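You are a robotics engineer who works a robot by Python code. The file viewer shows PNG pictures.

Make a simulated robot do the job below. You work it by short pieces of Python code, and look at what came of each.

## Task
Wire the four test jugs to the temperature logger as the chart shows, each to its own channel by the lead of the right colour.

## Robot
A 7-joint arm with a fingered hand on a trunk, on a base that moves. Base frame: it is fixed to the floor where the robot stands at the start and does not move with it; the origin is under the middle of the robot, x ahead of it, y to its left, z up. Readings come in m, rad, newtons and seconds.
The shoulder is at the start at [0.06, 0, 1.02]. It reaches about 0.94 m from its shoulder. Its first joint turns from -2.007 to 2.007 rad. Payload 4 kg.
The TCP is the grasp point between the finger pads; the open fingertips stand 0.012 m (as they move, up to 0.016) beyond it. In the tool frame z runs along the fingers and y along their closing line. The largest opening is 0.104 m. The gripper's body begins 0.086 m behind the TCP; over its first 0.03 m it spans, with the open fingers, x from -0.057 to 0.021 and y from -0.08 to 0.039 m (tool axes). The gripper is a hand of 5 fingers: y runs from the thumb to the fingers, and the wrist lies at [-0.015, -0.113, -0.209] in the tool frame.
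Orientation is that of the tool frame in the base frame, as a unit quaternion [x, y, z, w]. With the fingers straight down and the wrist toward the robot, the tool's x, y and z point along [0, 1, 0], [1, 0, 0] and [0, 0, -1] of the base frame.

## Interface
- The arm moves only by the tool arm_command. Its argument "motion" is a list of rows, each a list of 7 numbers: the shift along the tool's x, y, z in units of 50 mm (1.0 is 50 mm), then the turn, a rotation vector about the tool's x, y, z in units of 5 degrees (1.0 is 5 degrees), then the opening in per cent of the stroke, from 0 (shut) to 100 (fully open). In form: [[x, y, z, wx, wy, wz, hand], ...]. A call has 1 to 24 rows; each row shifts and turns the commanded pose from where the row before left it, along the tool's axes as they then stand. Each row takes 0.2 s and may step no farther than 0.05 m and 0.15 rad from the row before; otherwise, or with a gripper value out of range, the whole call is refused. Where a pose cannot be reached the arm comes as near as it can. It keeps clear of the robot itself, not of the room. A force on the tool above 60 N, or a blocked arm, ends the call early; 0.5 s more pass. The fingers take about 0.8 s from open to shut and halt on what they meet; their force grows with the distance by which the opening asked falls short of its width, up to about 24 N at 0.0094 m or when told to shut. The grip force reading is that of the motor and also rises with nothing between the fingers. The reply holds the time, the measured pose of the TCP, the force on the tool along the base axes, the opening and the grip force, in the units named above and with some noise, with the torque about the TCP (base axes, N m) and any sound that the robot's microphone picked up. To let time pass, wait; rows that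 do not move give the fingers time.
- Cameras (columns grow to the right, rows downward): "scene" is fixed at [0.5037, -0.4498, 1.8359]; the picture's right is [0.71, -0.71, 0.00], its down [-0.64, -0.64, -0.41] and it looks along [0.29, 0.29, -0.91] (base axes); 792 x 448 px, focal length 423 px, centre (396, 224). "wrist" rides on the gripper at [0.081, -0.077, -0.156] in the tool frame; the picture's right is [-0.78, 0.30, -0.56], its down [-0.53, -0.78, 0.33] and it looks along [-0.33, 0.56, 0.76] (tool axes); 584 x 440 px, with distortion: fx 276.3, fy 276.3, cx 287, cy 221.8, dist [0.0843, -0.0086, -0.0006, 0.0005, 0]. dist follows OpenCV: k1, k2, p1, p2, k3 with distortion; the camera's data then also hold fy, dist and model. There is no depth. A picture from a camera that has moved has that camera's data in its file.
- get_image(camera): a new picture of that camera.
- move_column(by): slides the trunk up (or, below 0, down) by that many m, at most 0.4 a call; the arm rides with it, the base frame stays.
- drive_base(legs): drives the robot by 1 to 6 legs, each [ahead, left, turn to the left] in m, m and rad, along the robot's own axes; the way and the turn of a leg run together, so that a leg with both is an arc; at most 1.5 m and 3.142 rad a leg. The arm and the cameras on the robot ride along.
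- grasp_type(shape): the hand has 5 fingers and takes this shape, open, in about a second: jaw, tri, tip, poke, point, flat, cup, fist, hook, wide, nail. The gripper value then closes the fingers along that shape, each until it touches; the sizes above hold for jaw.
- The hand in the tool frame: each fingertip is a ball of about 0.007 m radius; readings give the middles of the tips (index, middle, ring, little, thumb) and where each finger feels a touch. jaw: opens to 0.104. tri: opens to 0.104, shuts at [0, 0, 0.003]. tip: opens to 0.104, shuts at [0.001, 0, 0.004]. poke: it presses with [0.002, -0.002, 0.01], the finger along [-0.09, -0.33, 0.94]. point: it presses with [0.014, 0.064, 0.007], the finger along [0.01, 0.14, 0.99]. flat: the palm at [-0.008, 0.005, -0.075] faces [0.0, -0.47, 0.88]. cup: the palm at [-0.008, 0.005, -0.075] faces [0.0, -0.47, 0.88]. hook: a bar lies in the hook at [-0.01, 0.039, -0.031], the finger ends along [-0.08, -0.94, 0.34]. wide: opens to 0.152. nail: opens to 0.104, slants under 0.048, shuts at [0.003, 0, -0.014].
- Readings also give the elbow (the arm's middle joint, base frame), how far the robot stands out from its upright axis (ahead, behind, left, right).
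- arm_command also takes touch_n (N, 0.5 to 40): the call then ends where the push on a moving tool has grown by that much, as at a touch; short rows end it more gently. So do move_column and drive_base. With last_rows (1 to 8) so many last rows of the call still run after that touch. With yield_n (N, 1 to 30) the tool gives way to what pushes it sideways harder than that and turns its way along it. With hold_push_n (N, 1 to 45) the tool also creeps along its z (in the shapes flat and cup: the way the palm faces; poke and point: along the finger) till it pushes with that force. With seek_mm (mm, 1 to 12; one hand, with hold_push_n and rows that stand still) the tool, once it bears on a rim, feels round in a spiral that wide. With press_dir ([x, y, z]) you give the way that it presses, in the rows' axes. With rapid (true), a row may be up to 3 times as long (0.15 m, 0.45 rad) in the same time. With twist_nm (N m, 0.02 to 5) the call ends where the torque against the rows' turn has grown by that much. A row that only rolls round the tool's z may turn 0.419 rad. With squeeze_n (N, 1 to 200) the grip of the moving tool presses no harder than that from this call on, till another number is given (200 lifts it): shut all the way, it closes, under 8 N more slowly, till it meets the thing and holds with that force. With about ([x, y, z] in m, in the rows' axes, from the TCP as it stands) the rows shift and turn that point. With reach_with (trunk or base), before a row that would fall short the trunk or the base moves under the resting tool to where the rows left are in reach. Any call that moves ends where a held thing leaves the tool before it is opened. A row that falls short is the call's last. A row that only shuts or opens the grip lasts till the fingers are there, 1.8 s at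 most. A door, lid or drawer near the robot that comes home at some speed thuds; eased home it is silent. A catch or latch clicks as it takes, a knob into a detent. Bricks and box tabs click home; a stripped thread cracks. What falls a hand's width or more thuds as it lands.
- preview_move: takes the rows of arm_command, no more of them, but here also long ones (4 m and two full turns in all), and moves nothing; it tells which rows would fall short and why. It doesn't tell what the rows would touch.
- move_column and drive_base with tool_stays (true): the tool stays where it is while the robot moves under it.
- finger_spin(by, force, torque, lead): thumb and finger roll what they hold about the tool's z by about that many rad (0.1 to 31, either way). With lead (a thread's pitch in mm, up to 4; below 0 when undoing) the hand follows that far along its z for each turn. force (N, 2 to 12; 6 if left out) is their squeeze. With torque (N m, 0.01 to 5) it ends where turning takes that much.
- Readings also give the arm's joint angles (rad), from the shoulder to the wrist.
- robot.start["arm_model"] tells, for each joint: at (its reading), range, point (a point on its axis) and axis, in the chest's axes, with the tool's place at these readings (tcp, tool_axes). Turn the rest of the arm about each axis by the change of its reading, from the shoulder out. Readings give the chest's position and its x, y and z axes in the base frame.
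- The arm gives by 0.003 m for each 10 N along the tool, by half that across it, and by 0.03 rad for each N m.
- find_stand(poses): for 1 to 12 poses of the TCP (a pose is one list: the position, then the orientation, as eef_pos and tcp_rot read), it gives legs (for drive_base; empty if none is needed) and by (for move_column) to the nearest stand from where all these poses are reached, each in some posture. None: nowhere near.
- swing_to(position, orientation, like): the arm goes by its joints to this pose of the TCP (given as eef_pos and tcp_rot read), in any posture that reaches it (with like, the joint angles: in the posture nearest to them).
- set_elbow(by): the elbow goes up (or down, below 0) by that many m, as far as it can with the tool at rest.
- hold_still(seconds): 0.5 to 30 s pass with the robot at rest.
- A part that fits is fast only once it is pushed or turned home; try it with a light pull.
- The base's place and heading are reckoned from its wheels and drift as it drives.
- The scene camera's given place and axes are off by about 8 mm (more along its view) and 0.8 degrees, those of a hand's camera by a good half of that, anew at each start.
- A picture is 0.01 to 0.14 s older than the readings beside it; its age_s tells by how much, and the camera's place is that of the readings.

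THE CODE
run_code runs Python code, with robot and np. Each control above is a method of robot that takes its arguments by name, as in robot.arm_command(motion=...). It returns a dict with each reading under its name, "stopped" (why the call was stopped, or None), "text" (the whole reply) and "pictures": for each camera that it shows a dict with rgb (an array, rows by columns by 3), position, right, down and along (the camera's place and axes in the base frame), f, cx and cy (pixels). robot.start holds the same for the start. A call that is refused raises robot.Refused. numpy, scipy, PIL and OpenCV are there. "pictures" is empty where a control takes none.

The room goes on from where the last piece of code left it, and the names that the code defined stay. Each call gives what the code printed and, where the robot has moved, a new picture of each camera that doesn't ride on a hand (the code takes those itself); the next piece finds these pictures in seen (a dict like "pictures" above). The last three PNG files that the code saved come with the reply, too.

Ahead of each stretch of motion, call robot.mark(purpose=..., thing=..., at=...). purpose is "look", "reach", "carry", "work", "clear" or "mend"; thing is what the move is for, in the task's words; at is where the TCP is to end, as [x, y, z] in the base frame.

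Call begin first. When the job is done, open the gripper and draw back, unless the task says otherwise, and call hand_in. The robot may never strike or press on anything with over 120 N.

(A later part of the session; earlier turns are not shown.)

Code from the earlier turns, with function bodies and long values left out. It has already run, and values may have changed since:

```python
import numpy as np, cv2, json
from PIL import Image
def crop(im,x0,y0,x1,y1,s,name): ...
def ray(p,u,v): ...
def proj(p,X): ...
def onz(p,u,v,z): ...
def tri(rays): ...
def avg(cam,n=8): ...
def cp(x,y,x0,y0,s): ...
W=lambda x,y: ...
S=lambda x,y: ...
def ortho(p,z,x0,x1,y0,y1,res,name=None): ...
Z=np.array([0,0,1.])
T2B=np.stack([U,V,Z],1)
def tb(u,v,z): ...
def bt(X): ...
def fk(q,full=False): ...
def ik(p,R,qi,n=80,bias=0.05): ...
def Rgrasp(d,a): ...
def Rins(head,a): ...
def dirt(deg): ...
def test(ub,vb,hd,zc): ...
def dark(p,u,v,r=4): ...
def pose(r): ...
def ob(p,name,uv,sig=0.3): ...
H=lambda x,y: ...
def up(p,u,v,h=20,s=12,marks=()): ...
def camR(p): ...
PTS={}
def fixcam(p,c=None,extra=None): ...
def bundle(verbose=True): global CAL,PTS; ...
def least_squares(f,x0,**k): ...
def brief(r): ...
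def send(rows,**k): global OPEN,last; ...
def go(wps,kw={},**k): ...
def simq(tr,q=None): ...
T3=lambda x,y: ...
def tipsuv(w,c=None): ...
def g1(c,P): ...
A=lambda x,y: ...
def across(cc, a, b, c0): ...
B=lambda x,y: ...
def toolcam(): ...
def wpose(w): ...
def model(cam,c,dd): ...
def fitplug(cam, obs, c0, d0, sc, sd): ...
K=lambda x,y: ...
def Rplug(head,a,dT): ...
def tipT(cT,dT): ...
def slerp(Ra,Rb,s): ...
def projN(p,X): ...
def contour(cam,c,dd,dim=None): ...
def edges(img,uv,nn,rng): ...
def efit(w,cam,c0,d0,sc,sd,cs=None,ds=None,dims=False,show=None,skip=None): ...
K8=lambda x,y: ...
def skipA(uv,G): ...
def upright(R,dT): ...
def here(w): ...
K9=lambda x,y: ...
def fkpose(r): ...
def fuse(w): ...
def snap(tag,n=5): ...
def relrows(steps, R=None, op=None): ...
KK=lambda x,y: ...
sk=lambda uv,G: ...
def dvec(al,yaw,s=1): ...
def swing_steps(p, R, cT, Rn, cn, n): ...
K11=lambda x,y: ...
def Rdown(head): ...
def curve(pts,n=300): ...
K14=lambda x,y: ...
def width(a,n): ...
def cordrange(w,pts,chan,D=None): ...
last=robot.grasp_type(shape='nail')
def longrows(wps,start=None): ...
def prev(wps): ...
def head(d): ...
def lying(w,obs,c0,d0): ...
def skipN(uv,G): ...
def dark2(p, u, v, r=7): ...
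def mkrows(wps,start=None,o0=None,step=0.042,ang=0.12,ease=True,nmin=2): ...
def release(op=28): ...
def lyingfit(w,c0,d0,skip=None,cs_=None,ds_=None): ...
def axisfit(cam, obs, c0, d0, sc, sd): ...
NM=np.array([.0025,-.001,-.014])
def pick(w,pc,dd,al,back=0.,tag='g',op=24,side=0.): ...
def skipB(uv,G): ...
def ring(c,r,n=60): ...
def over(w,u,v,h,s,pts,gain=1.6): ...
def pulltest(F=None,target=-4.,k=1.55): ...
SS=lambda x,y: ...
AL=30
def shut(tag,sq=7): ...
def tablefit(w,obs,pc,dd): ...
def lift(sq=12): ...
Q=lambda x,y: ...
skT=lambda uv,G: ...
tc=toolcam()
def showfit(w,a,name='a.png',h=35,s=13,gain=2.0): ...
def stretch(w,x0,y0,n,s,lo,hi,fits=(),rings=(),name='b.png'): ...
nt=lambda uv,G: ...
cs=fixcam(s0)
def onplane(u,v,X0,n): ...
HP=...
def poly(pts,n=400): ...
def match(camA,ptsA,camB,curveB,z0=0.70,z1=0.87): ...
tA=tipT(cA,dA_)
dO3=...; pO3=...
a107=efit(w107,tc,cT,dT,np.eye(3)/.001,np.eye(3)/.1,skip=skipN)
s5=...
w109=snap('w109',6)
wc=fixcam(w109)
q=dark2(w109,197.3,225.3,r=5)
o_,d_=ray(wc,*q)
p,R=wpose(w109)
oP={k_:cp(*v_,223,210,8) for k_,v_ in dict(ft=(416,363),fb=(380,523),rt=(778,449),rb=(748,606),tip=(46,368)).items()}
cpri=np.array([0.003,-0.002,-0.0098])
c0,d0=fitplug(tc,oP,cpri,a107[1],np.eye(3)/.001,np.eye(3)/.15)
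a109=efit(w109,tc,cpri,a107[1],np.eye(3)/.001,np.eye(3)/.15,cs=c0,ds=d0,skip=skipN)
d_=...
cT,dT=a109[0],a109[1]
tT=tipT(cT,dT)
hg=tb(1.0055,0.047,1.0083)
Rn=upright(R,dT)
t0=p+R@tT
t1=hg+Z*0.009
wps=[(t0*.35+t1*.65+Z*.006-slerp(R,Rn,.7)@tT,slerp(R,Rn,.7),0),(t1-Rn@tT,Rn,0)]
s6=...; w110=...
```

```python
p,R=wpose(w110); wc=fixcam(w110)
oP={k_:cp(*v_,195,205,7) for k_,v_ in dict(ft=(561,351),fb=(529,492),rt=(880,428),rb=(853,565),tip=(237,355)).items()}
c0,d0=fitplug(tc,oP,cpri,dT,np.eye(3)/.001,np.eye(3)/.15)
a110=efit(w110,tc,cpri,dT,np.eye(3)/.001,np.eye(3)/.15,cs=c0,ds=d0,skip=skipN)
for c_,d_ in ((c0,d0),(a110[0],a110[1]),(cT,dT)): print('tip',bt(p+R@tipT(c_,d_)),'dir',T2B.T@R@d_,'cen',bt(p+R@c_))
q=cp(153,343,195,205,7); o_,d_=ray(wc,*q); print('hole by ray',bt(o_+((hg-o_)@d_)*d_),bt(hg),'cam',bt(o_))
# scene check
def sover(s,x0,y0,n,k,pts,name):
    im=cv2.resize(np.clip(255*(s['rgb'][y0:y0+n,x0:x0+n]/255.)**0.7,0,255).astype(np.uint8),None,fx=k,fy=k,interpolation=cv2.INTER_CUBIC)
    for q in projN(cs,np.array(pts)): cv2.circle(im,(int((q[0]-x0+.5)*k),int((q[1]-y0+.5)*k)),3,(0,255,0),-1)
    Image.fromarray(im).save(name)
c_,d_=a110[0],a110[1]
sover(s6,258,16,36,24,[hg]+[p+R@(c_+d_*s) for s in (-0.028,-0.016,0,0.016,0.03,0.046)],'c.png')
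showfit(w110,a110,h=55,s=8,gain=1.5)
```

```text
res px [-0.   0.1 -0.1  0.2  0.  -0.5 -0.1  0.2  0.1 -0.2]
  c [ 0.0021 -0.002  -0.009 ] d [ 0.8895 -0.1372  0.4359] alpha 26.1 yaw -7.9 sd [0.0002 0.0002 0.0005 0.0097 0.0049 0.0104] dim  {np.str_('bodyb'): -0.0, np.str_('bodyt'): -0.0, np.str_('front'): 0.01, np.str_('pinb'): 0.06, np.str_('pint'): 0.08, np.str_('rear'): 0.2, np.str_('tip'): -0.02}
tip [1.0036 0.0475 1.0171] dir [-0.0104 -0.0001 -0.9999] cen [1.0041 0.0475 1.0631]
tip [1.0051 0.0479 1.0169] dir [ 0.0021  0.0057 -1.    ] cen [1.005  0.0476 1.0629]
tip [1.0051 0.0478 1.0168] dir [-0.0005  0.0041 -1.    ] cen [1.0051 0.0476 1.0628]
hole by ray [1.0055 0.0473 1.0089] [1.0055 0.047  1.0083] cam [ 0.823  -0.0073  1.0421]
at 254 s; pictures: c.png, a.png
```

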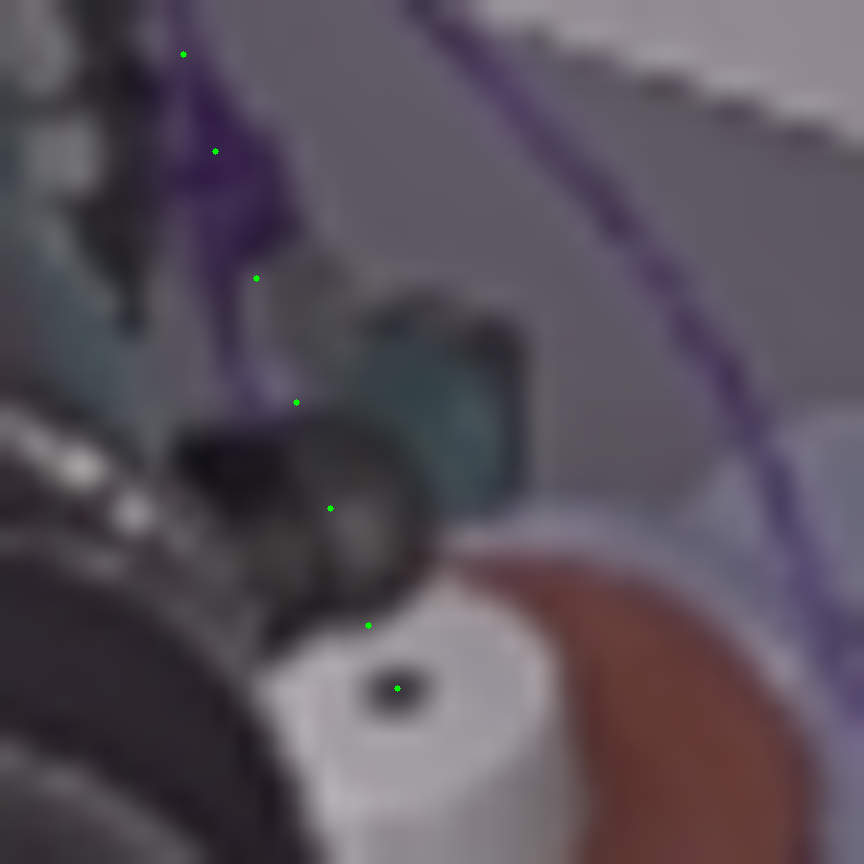

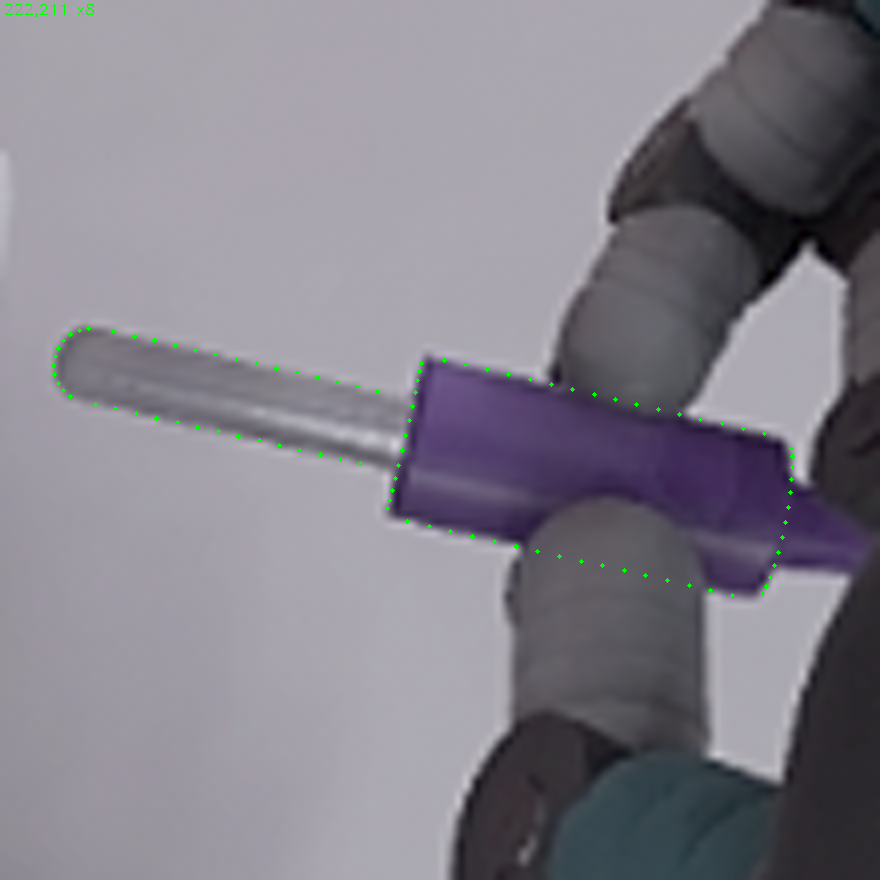

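```python
cT,dT=a110[0],a110[1]
e=T2B@np.array([0.0003,-0.0004,0])
robot.mark(purpose='work',thing='purple plug into the green jug',at=list(map(float,hg+Z*0.016-R@cT)))
st=[(e-Z*.003,)]+[([0,0,-.003],)]*6
r=send(relrows(st,R),touch_n=2.5)
w111=snap('w111',5)
p,R=wpose(w111)
a111=efit(w111,tc,cT,dT,np.eye(3)/.0006,np.eye(3)/.05,skip=lambda uv,G:skipN(uv,G)|np.array([g=='tip' for g in G])|(uv[:,0]<252))
print('tip',bt(p+R@tipT(a111[0],a111[1])),'dir',T2B.T@R@a111[1],'centre',bt(p+R@a111[0]))
showfit(w111,a111,h=55,s=8,gain=1.5)
```

```text
t 256.3 stop stopped in row 7: the force on the tool changed by as much as was asked; the commanded pose now lies on the row's line, as far along as the tool got | tcp [0.9289 0.412  1.0417] table [1.015  0.0482 1.0417] F [-0.3, -0.7, 0.3] T [0.0, 0.02, 0.04] gap 0.0039 grip 12.2 q [-0.435, 1.196, 0.194, 1.059, -0.086, -0.405, -1.286]
    touch: [[0.0008, 0.0036, -0.0099], -, -, -, [0.0008, -0.0096, -0.0114]]
    joints allow a turn about the tool's z of: [1.92, -1.396]
    stopped in row 7: the force on the tool changed by as much as was asked; the commanded pose now lies on the row's line, as far along as the tool got
    tips [0.0033, 0.0081, -0.0127] [-0.0003, -0.0128, -0.0149]
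  c [ 0.0019 -0.0019 -0.009 ] d [ 0.8974 -0.1618  0.4105] alpha 24.6 yaw -9.3 sd [0.0003 0.0002 0.0004 0.0117 0.0088 0.0184] dim  {np.str_('bodyb'): 0.05, np.str_('bodyt'): 0.0, np.str_('front'): 0.01, np.str_('pinb'): 0.06, np.str_('pint'): 0.09, np.str_('rear'): 0.03}
tip [1.0045 0.0468 0.9976] dir [-0.0295 -0.0161 -0.9994] centre [1.0058 0.0476 1.0436]
at 256 s; pictures: scene, a.png
```

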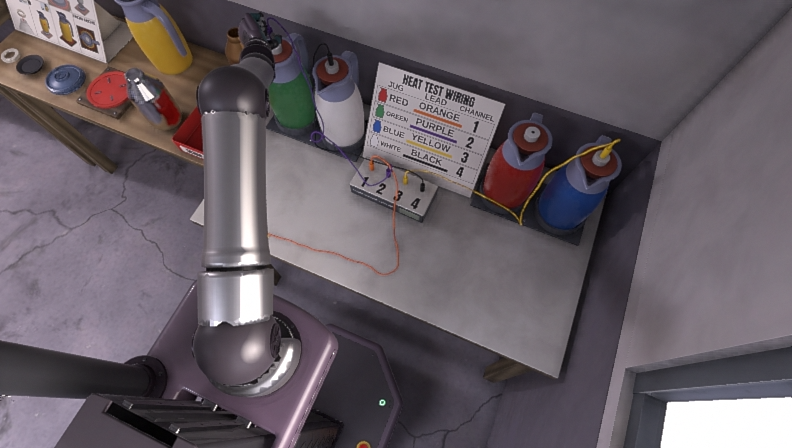

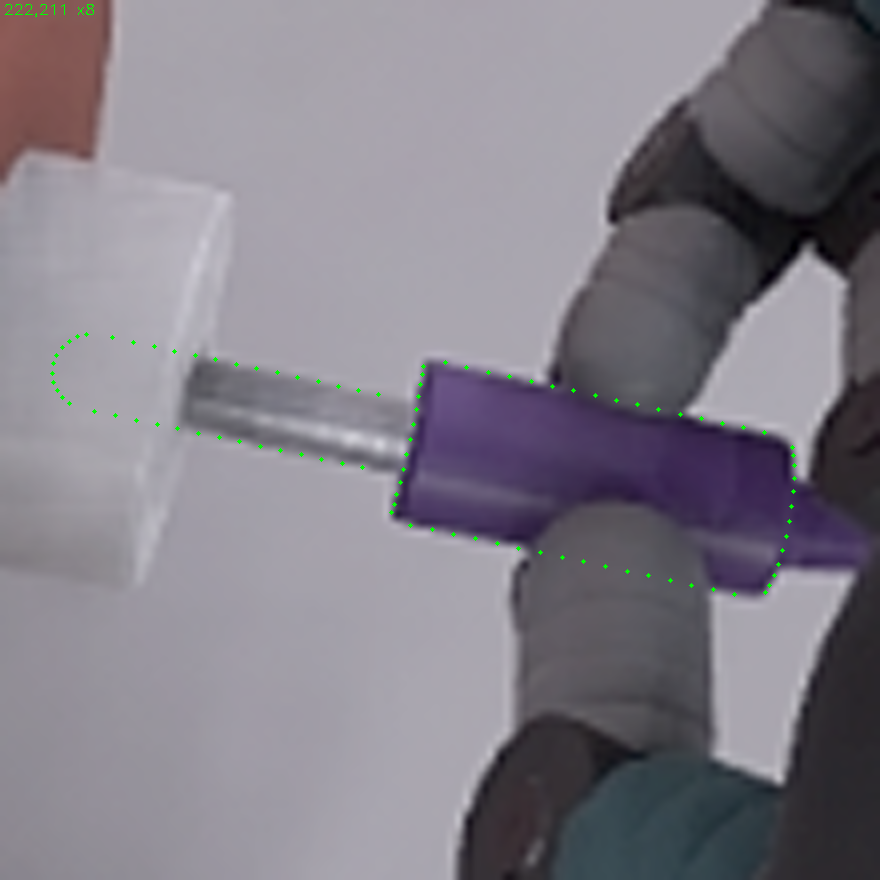

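```python
e=T2B@np.array([-0.0006,-0.0005,0])
st=[(e-Z*.003,)]+[([0,0,-.004],)]*5+[([0,0,-.002],)]*4+[([0,0,0],)]*2
r=send(relrows(st,R),touch_n=24,squeeze_n=17)
w112=snap('w112',4)
crop(w112['rgb'],215,205,345,315,7,'a.png')
```

```text
t 258.8 stop None | tcp [0.9284 0.4121 1.0179] table [1.0146 0.0485 1.0179] F [-2.1, -4.1, 13.1] T [0.0, 0.16, 0.03] gap 0.0039 grip 16.7 q [-0.438, 1.253, 0.19, 1.03, -0.101, -0.442, -1.278]
    mean force: [-2.17, -3.96, 12.47]
    touch: [[0.003, 0.0036, -0.0103], -, -, -, [-0.0014, -0.0077, -0.0114]]
    joints allow a turn about the tool's z of: [1.745, -1.396]
    heard: snap
    tips [0.0048, 0.0084, -0.0135] [-0.0031, -0.0133, -0.0153]
at 259 s; pictures: scene, a.png
```

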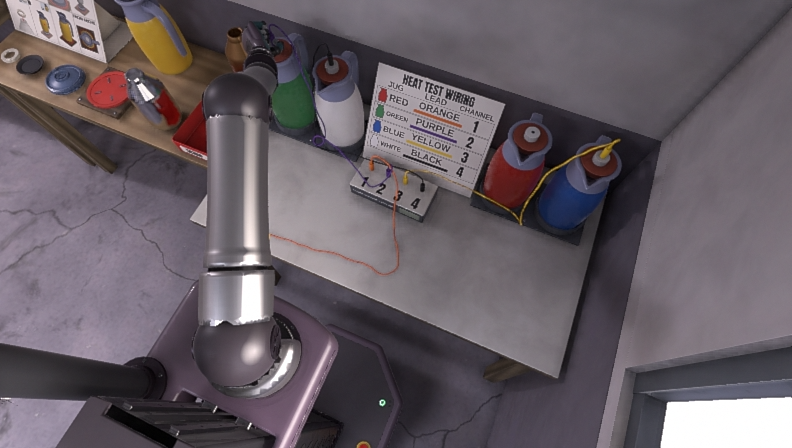

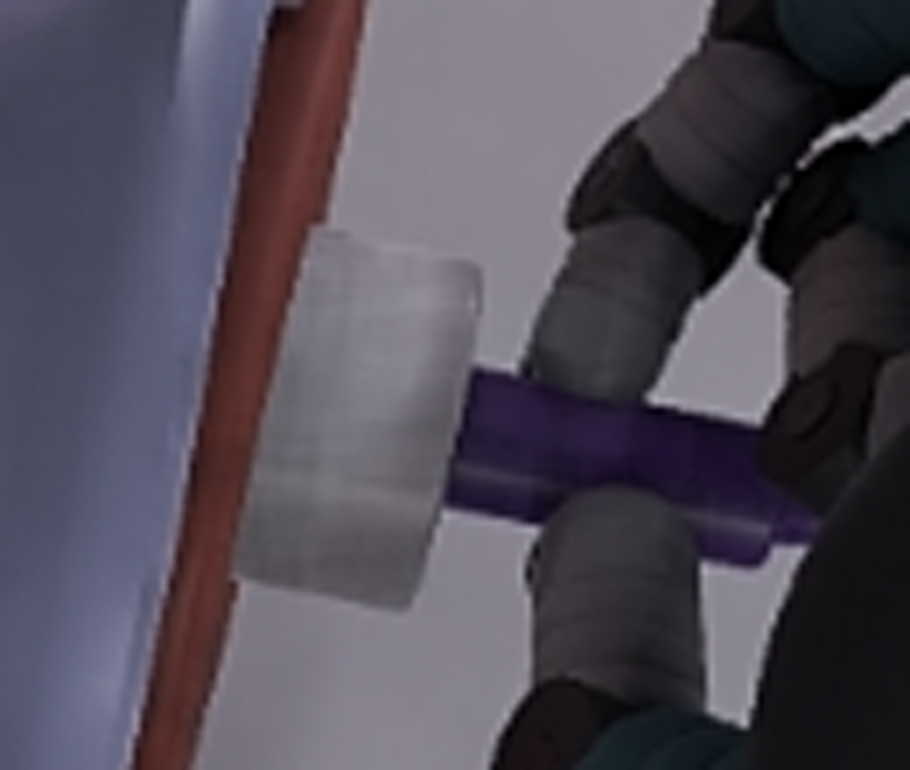

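```python
r=pulltest(F=12.5,target=-4.0,k=1.35)
w113=snap('w113',4)
crop(w113['rgb'],215,205,345,315,7,'a.png')
```

```text
t 259.9 stop None | tcp [0.9297 0.4109 1.021 ] table [1.0154 0.0469 1.021 ] F [-0.2, -2.9, -2.5] T [0.04, -0.09, 0.04] gap 0.0035 grip 17.0 q [-0.44, 1.236, 0.187, 1.044, -0.096, -0.431, -1.278]
    mean force: [-0.28, -2.53, -1.64]
    touch: [[0.0028, 0.0043, -0.0097], -, -, -, [-0.0003, -0.0099, -0.0117]]
    joints allow a turn about the tool's z of: [1.92, -1.396]
    tips [0.0046, 0.0084, -0.0122] [-0.0006, -0.0129, -0.0148]
at 260 s; pictures: scene, a.png
```

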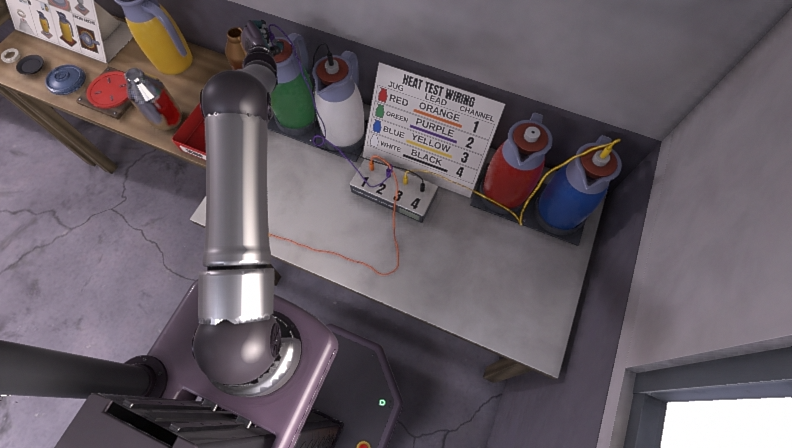

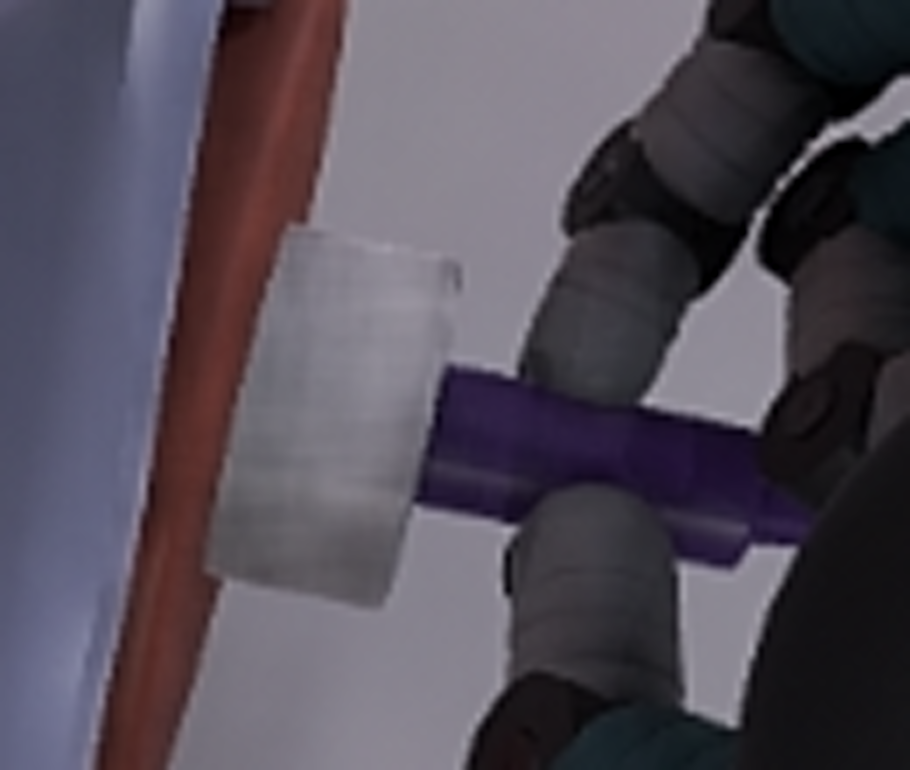

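```python
r=send(relrows([([0,0,.0025],),([0,0,0],),([0,0,0],),([0,0,0],)]))
w114=snap('w114',4)
crop(w114['rgb'],215,205,345,315,7,'a.png')
```

```text
t 260.8 stop None | tcp [0.9278 0.4108 1.0226] table [1.0136 0.0475 1.0226] F [-0.9, -1.9, -6.8] T [-0.03, -0.07, 0.02] gap 0.0031 grip 16.8 q [-0.438, 1.229, 0.185, 1.052, -0.096, -0.433, -1.278]
    mean force: [-0.03, -0.65, -6.24]
    touch: [[0.0012, 0.0035, -0.0087], -, -, -, [0.0023, -0.0089, -0.0106]]
    joints allow a turn about the tool's z of: [1.92, -1.396]
    tips [0.0046, 0.0084, -0.0122] [-0.0002, -0.0137, -0.0147]
at 261 s; pictures: scene, a.png
```

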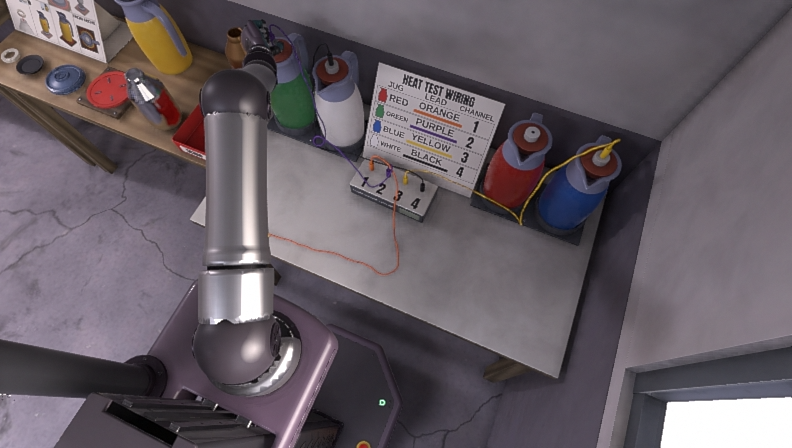

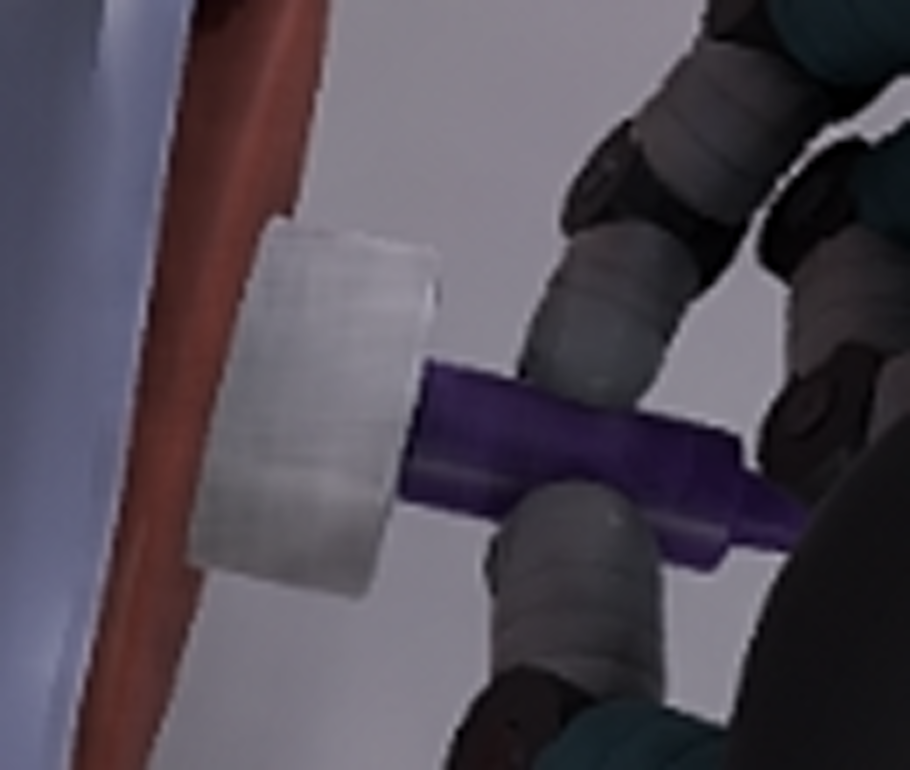

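```python
p,R=pose(last)
pe=p-dirt(-12)*0.14+Z*0.03
robot.mark(purpose='clear',thing='purple plug in the green jug',at=list(map(float,pe)))
release()
p,R=pose(last)
wps=[(p-dirt(-12)*0.04+Z*0.016,R,28),(pe,R,26)]
if prev(wps):
    r=go(wps)
w115=snap('w115')
Image.fromarray(w115['rgb']).resize((1168,880),Image.LANCZOS).save('a.png')
crop(s5['rgb'],230,210,290,250,14,'b.png')
pQ=pO3.copy(); dQ=dO3.copy()
Rg=Rgrasp(dQ,AL); pg=pQ-Rg@NM
p,R=pose(last)
wps=[(tb(0.73,0.03,0.98),slerp(R,Rg,0.4),24),(tb(0.62,-0.015,0.82),slerp(R,Rg,0.9),24),(pg+Z*0.03,Rg,24)]
print(prev(wps+[(pg,Rg,24)]))
hr=PTS['red']
for hd in (-55,-40,-25,-10,5):
    Ri=Rins(hd,26)
    w2=[(pg,Rg,24),(pg+Z*.03,Rg,0),(tb(0.62,-0.15,0.88),slerp(Rg,Ri,.3),0),(tb(0.72,-0.42,1.06),slerp(Rg,Ri,.75),0),(hr+T2B@np.array([-0.09,0.05,0.04])-Ri@tA,Ri,0),(hr+Z*.012-Ri@tA,Ri,0),(hr-Z*.042-Ri@tA,Ri,0)]
    print(hd,prev(wps+w2))
    pe=hr-Z*.034-Ri@tA
    print('   ',{k_:bt(pe+Ri@np.array(v_[0])).round(3) for k_,v_ in HP.items() if k_ in('pip','cam','wrist')},bt(pe+Ri@np.array([0,-0.045,-0.03])).round(3))
```

```text
t 263.5 stop None | tcp [0.9275 0.4104 1.0221] table [1.0131 0.0472 1.0221] F [-0.1, 0.4, -0.3] T [0.01, 0.0, -0.03] gap 0.0297 grip 0.0 q [-0.438, 1.23, 0.185, 1.051, -0.098, -0.435, -1.276]
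    mean force: [-0.35, 0.3, -0.5]
    joints allow a turn about the tool's z of: [1.92, -1.396]
    tips [0.0021, 0.0216, -0.0131] [0.001, -0.0229, -0.0154]
every row is in reach
t 265.0 stop None | tcp [0.7906 0.3902 1.0557] table [0.8782 0.0779 1.0557] F [0.0, 0.7, 0.1] T [0.0, -0.01, 0.01] gap 0.0276 grip 0.2 q [-0.651, 0.963, 0.106, 1.506, 0.239, -0.661, -1.412]
    joints allow a turn about the tool's z of: [6.109, -2.967]
    tips [0.002, 0.0204, -0.0129] [0.0025, -0.0224, -0.0157]
    rows 5 miss mm [0.9991 1.7834 3.1   ] deg 0.43
every row is in reach
True
every row is in reach
-55 True
    {'pip': array([ 1.029, -0.611,  1.03 ]), 'cam': array([ 0.849, -0.57 ,  1.014]), 'wrist': array([ 0.816, -0.586,  1.123])} [ 0.96  -0.673  1.031]
every row is in reach
-40 True
    {'pip': array([ 1.015, -0.607,  1.03 ]), 'cam': array([ 0.83 , -0.614,  1.014]), 'wrist': array([ 0.802, -0.638,  1.123])} [ 0.964 -0.685  1.031]
every row is in reach
-25 True
    {'pip': array([ 1.   , -0.607,  1.03 ]), 'cam': array([ 0.823, -0.661,  1.014]), 'wrist': array([ 0.803, -0.691,  1.123])} [ 0.971 -0.695  1.031]
every row is in reach
-10 True
    {'pip': array([ 0.985, -0.61 ,  1.03 ]), 'cam': array([ 0.828, -0.709,  1.014]), 'wrist': array([ 0.817, -0.743,  1.123])} [ 0.98  -0.703  1.031]
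every row is in reach
5 True
    {'pip': array([ 0.972, -0.618,  1.03 ]), 'cam': array([ 0.846, -0.753,  1.014]), 'wrist': array([ 0.844, -0.79 ,  1.123])} [ 0.991 -0.708  1.031]
at 265 s; pictures: scene, a.png, b.png
```

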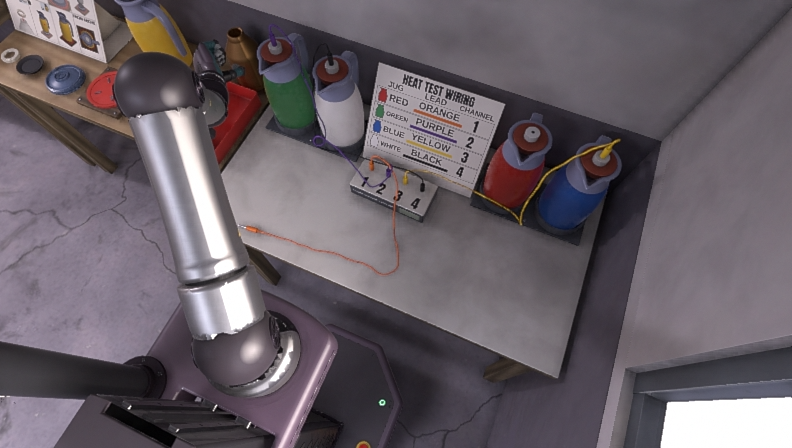

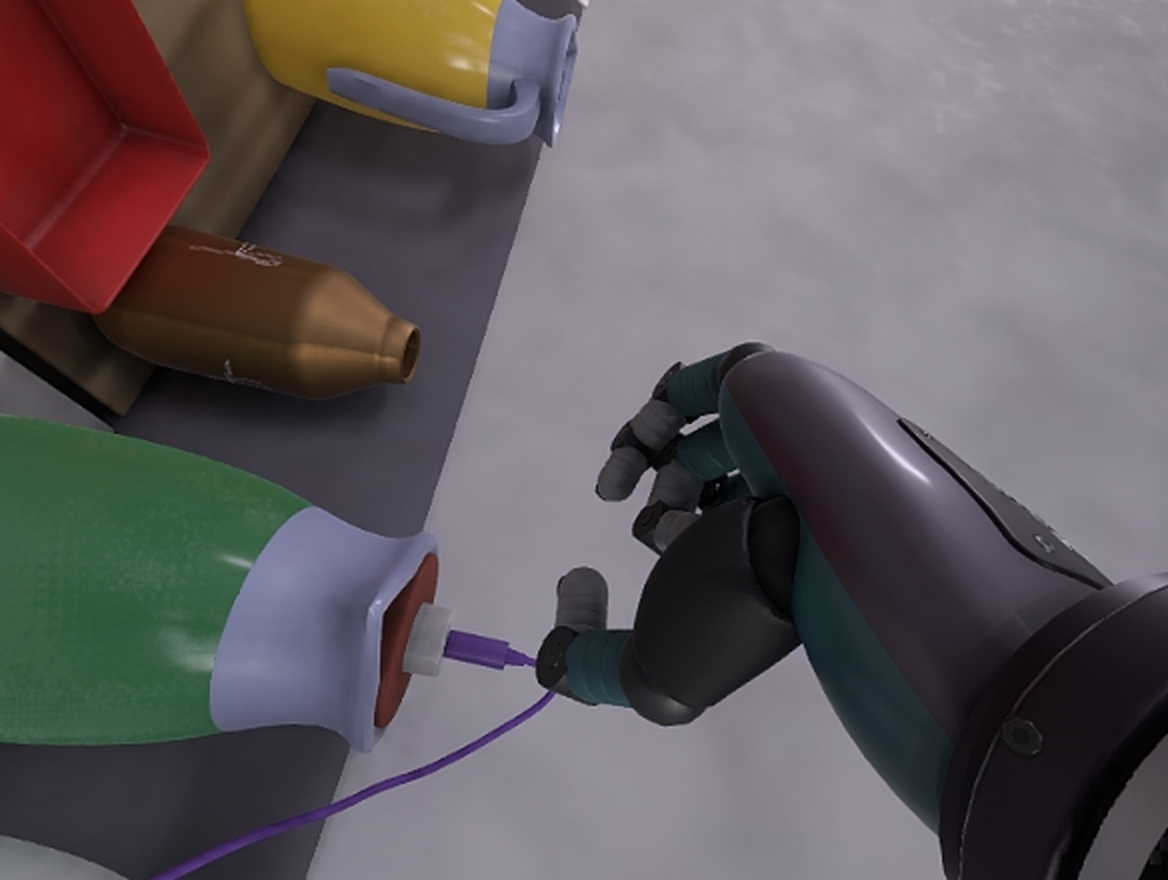

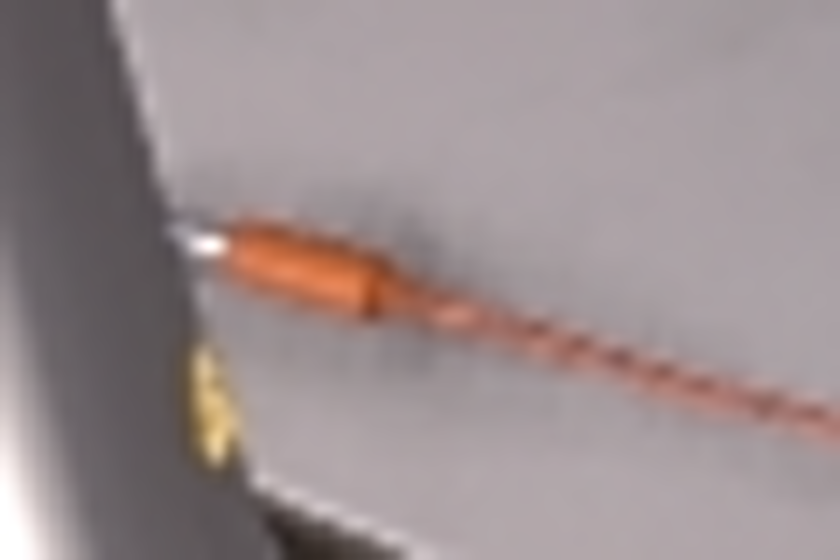

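```python
robot.mark(purpose='reach',thing='other plug of the orange lead',at=list(map(float,pg)))
r=go(wps)
w116=snap('w116')
Image.fromarray(w116['rgb']).resize((1168,880),Image.LANCZOS).save('a.png')
crop(w116['rgb'],220,230,340,330,8,'b.png')
```

```text
t 269.5 stop None | tcp [0.5638 0.188  0.7221] table [ 0.5936 -0.0286  0.7221] F [-0.1, 0.2, -0.6] T [0.02, -0.01, -0.02] gap 0.0255 grip 0.1 q [-0.188, 1.677, 0.504, 1.826, -0.012, -1.028, 0.033]
    joints allow a turn about the tool's z of: [2.793, -5.934]
    tips [0.0018, 0.0204, -0.0131] [0.0019, -0.0208, -0.0143]
    rows 17 miss mm [ 0.3944 -4.2276 -2.3217] deg 0.28
at 269 s; pictures: scene, a.png, b.png
```

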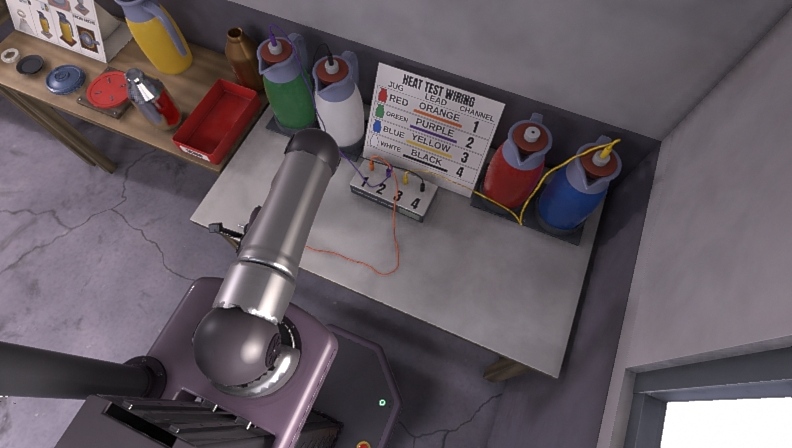

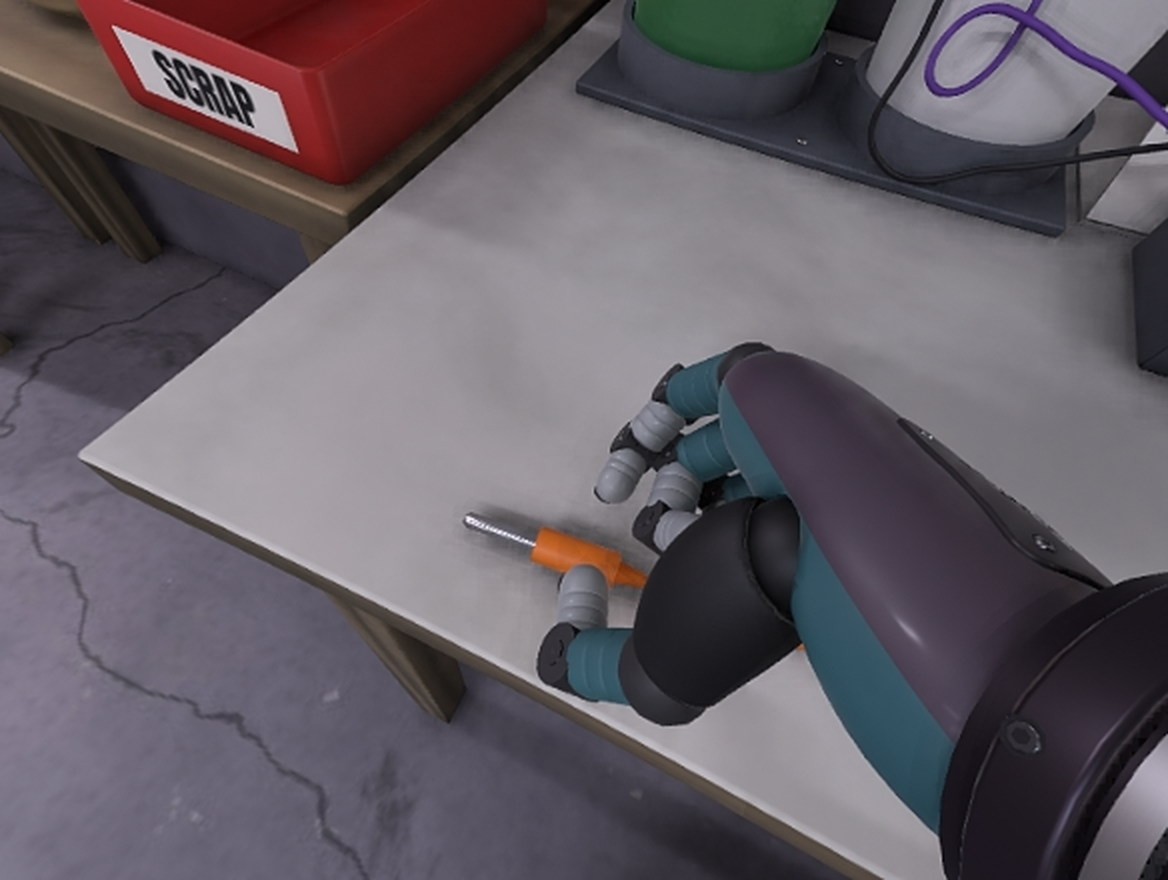

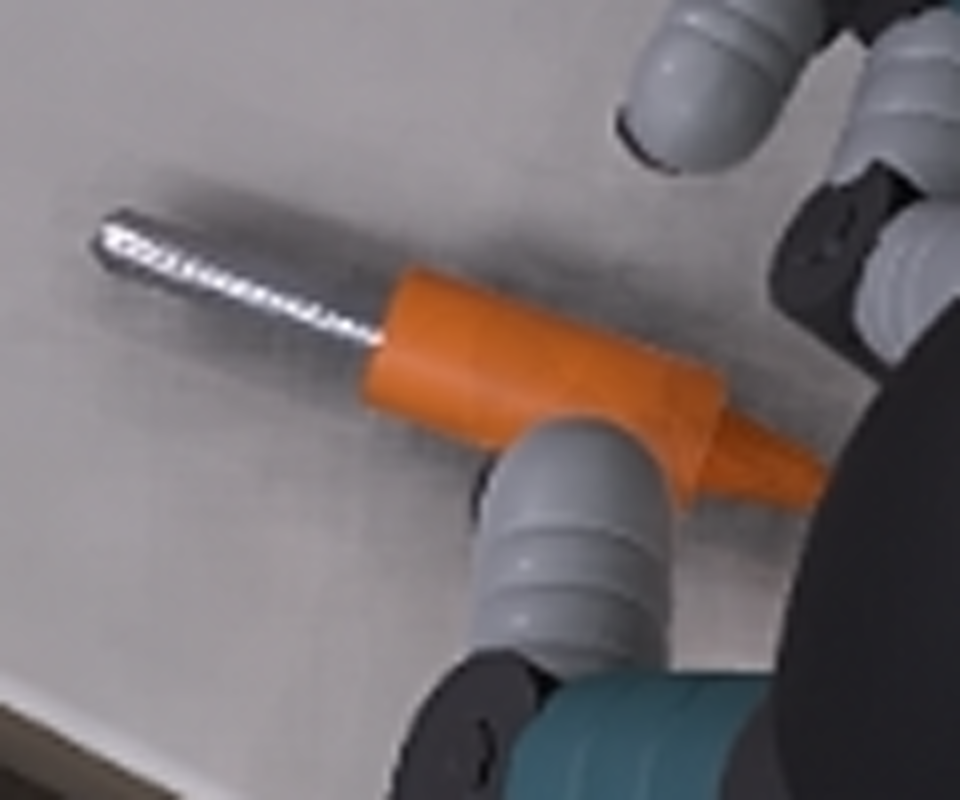

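```python
oQ={k_:cp(*v_,220,230,8) for k_,v_ in dict(ft=(410,263),fb=(360,402),rt=(729,373),rb=(688,516),tip=(90,235)).items()}
pQ2,dQ2=lying(w116,oQ,pQ,dQ)
w117,pg=pick(w116,pQ2,dQ2,AL,back=0.002,tag='w117')
p,R=wpose(w117)
tips=[bt(p+R@np.array(last['fingertips'][i])) for i in (0,4)]; print(tips)
if last['stopped'] and min(t[2] for t in tips)<0.7102:
    w118=shut('w118')
else: w118=w117
crop(w118['rgb'],220,215,340,315,8,'b.png')
```

```text
res px [-0.1  0.1  0.2  0.3  0.  -0.2 -0.4 -0.   0.3 -0. ]
  at [ 0.5949 -0.027   0.7078] head 97.0896589274566
t 270.3 stop None | tcp [0.5634 0.1934 0.7032] table [ 0.5952 -0.0234  0.7032] F [0.4, -0.1, 0.2] T [-0.03, 0.01, -0.02] gap 0.0255 grip 0.0 q [-0.201, 1.728, 0.506, 1.768, -0.019, -1.026, 0.019]
    joints allow a turn about the tool's z of: [2.443, -5.934]
    tips [0.0018, 0.0204, -0.0131] [0.0019, -0.0208, -0.0143]
t 271.8 stop stopped in row 5: the force on the tool changed by as much as was asked; the commanded pose now lies on the row's line, as far along as the tool got | tcp [0.5637 0.1957 0.6972] table [ 0.5963 -0.0214  0.6972] F [-0.1, -0.3, -0.6] T [0.04, 0.0, 0.0] gap 0.0252 grip 0.1 q [-0.208, 1.744, 0.503, 1.745, -0.026, -1.021, 0.023]
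    joints allow a turn about the tool's z of: [2.443, -5.934]
    stopped in row 5: the force on the tool changed by as much as was asked; the commanded pose now lies on the row's line, as far along as the tool got
    tips [0.0018, 0.0204, -0.0131] [0.0019, -0.0208, -0.0143]
[array([ 0.6174, -0.0241,  0.7089]), array([ 0.5766, -0.0299,  0.7098])]
t 273.8 stop None | tcp [0.5633 0.1944 0.6931] table [ 0.5955 -0.0225  0.6931] F [0.1, 0.5, 2.6] T [-0.05, 0.02, 0.02] gap 0.01 grip 2.9 q [-0.208, 1.749, 0.503, 1.742, -0.03, -1.021, 0.026]
    mean force: [0.16, -0.02, 1.34]
    touch: [[0.0039, 0.003, -0.0134], -, -, -, [0.0015, -0.014, -0.012]]
    joints allow a turn about the tool's z of: [2.443, -5.934]
    tips [0.0044, 0.008, -0.0142] [0.0026, -0.0166, -0.0145]
    ball heights [np.float64(0.0078), np.float64(0.007)]
at 274 s; pictures: scene, b.png
```

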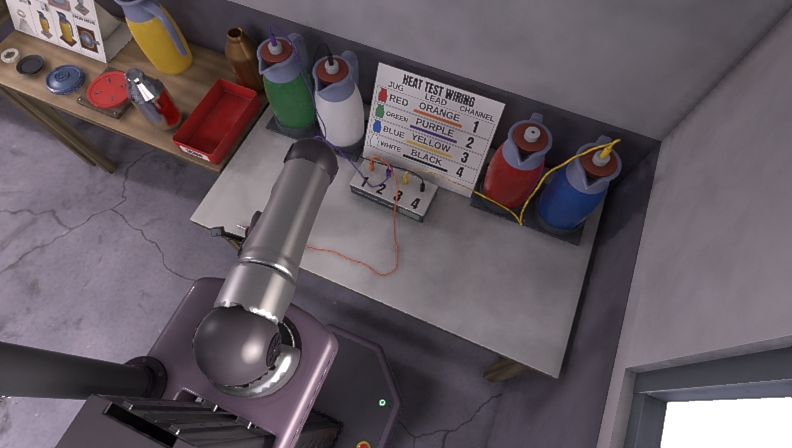

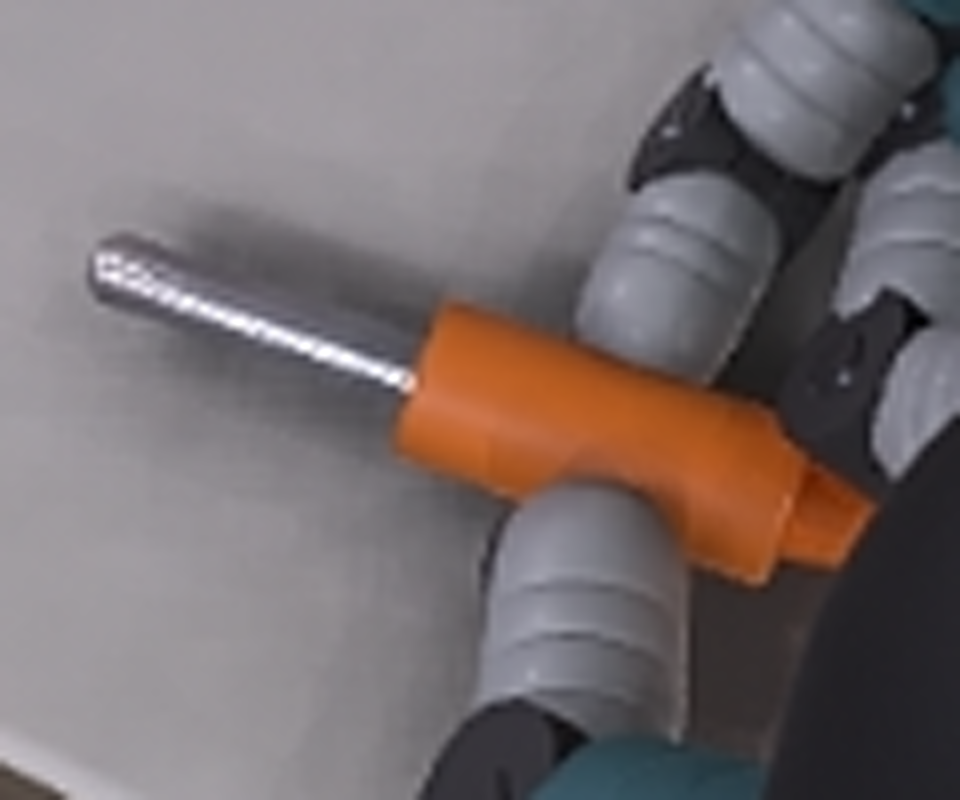

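```python
oQ={k_:cp(*v_,220,215,8) for k_,v_ in dict(ft=(445,296),fb=(392,452),rb=(766,588),tip=(88,263)).items()}
c0,d0=tablefit(w118,oQ,pQ2,dQ2)
HR=-35
Ri=Rins(HR,26)
robot.mark(purpose='carry',thing='orange plug to the red jug',at=list(map(float,hr+Z*0.012-Ri@tipT(c0,d0))))
r=send(relrows([([0,0,0],),([0,0,0],),([0,0,.005],),([0,0,.009],),([0,0,.014],)],op=0),squeeze_n=13)
sq=23 if last['grip_force']<8 else 12
print(sq)
w119=snap('w119')
a119=efit(w119,tc,c0,d0,np.eye(3)/.001,np.eye(3)/.1,skip=skipN)
showfit(w119,a119,h=55,s=8,gain=1.2)
cT,dT=a119[0],a119[1]; tT=tipT(cT,dT)
p,R=pose(last)
pw=hr+T2B@np.array([-0.085,0.02,0.05])-Ri@tT
wps=[(tb(0.615,-0.13,0.83),slerp(R,Ri,0.25),0),(tb(0.68,-0.40,0.95),slerp(R,Ri,0.6),0),(tb(0.79,-0.59,1.075),slerp(R,Ri,0.92),0),(pw,Ri,0)]
print(prev(wps+[(hr+Z*.01-Ri@tT,Ri,0),(hr-Z*.042-Ri@tT,Ri,0)]))
rows,tr=mkrows(wps); print(len(rows))
for t in tr:
    q={k_:bt(t[0]+t[1]@np.array(v_[0])) for k_,v_ in HP.items()}; q['tip']=bt(t[0]+t[1]@tT)
    print(q['tip'].round(3),q['pip'].round(3),q['cam'].round(3),q['wrist'].round(3))
```

```text
res px [ 0.4  0.1  0.2  0.4 -0.4 -0.4 -0.1 -0.2]
  in hand [ 0.0046 -0.0037 -0.0132] [0.868  0.0091 0.4965]
t 275.3 stop None | tcp [0.5631 0.1953 0.7212] table [ 0.5956 -0.0215  0.7212] F [0.0, -0.1, 0.2] T [-0.01, 0.02, 0.0] gap 0.0074 grip 6.4 q [-0.199, 1.681, 0.52, 1.815, 0.01, -1.033, 0.01]
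    touch: [[0.0047, 0.0022, -0.0128], -, -, -, [0.001, -0.0099, -0.014]]
    joints allow a turn about the tool's z of: [2.793, -5.934]
    tips [0.0043, 0.0081, -0.013] [0.0036, -0.0161, -0.0157]
23
  c [ 0.0033 -0.0025 -0.0112] d [0.8442 0.0068 0.536 ] alpha 32.4 yaw 0.4 sd [0.0002 0.0003 0.0006 0.0102 0.006  0.0112] dim  {np.str_('bodyb'): -0.85, np.str_('bodyt'): 0.17, np.str_('front'): 0.05, np.str_('pinb'): 0.46, np.str_('pint'): 0.43, np.str_('rear'): 0.32, np.str_('tip'): 0.02}
every row is in reach
True
21
[0.589 0.009 0.744] [ 0.645 -0.04   0.777] [ 0.516 -0.044  0.911] [ 0.497 -0.157  0.914]
[ 0.591 -0.016  0.768] [ 0.647 -0.059  0.808] [ 0.511 -0.056  0.935] [ 0.496 -0.169  0.948]
[ 0.594 -0.047  0.794] [ 0.649 -0.083  0.842] [ 0.506 -0.074  0.959] [ 0.494 -0.186  0.983]
[ 0.599 -0.08   0.816] [ 0.653 -0.109  0.87 ] [ 0.503 -0.096  0.978] [ 0.494 -0.206  1.012]
[ 0.605 -0.116  0.835] [ 0.657 -0.139  0.893] [ 0.501 -0.122  0.992] [ 0.494 -0.23   1.034]
[ 0.611 -0.156  0.85 ] [ 0.661 -0.172  0.912] [ 0.5   -0.154  1.003] [ 0.495 -0.258  1.053]
[ 0.619 -0.198  0.863] [ 0.666 -0.208  0.929] [ 0.501 -0.189  1.011] [ 0.497 -0.289  1.068]
[ 0.627 -0.242  0.876] [ 0.672 -0.246  0.944] [ 0.503 -0.226  1.017] [ 0.499 -0.322  1.081]
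[ 0.637 -0.285  0.888] [ 0.679 -0.283  0.958] [ 0.506 -0.264  1.023] [ 0.503 -0.355  1.094]
[ 0.649 -0.328  0.902] [ 0.687 -0.319  0.973] [ 0.511 -0.301  1.029] [ 0.508 -0.387  1.106]
[ 0.662 -0.368  0.917] [ 0.697 -0.353  0.989] [ 0.519 -0.337  1.036] [ 0.514 -0.417  1.119]
[ 0.677 -0.408  0.935] [ 0.708 -0.386  1.007] [ 0.526 -0.373  1.045] [ 0.521 -0.447  1.133]
[ 0.691 -0.451  0.957] [ 0.718 -0.422  1.028] [ 0.534 -0.412  1.055] [ 0.526 -0.479  1.149]
[ 0.708 -0.493  0.98 ] [ 0.729 -0.457  1.049] [ 0.545 -0.453  1.066] [ 0.534 -0.511  1.165]
[ 0.729 -0.532  1.002] [ 0.745 -0.489  1.069] [ 0.559 -0.491  1.075] [ 0.545 -0.541  1.179]
[ 0.754 -0.564  1.02 ] [ 0.765 -0.515  1.085] [ 0.58  -0.524  1.084] [ 0.563 -0.566  1.19 ]
[ 0.785 -0.585  1.034] [ 0.794 -0.533  1.095] [ 0.609 -0.546  1.089] [ 0.589 -0.583  1.196]
[ 0.823 -0.602  1.044] [ 0.828 -0.547  1.103] [ 0.644 -0.564  1.093] [ 0.622 -0.597  1.201]
[ 0.864 -0.62   1.052] [ 0.867 -0.563  1.109] [ 0.683 -0.583  1.096] [ 0.66  -0.612  1.205]
[ 0.901 -0.636  1.057] [ 0.903 -0.577  1.113] [ 0.72  -0.599  1.097] [ 0.695 -0.627  1.207]
[ 0.921 -0.644  1.058] [ 0.923 -0.585  1.114] [ 0.74  -0.608  1.097] [ 0.715 -0.634  1.207]
at 275 s; pictures: scene, a.png
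```

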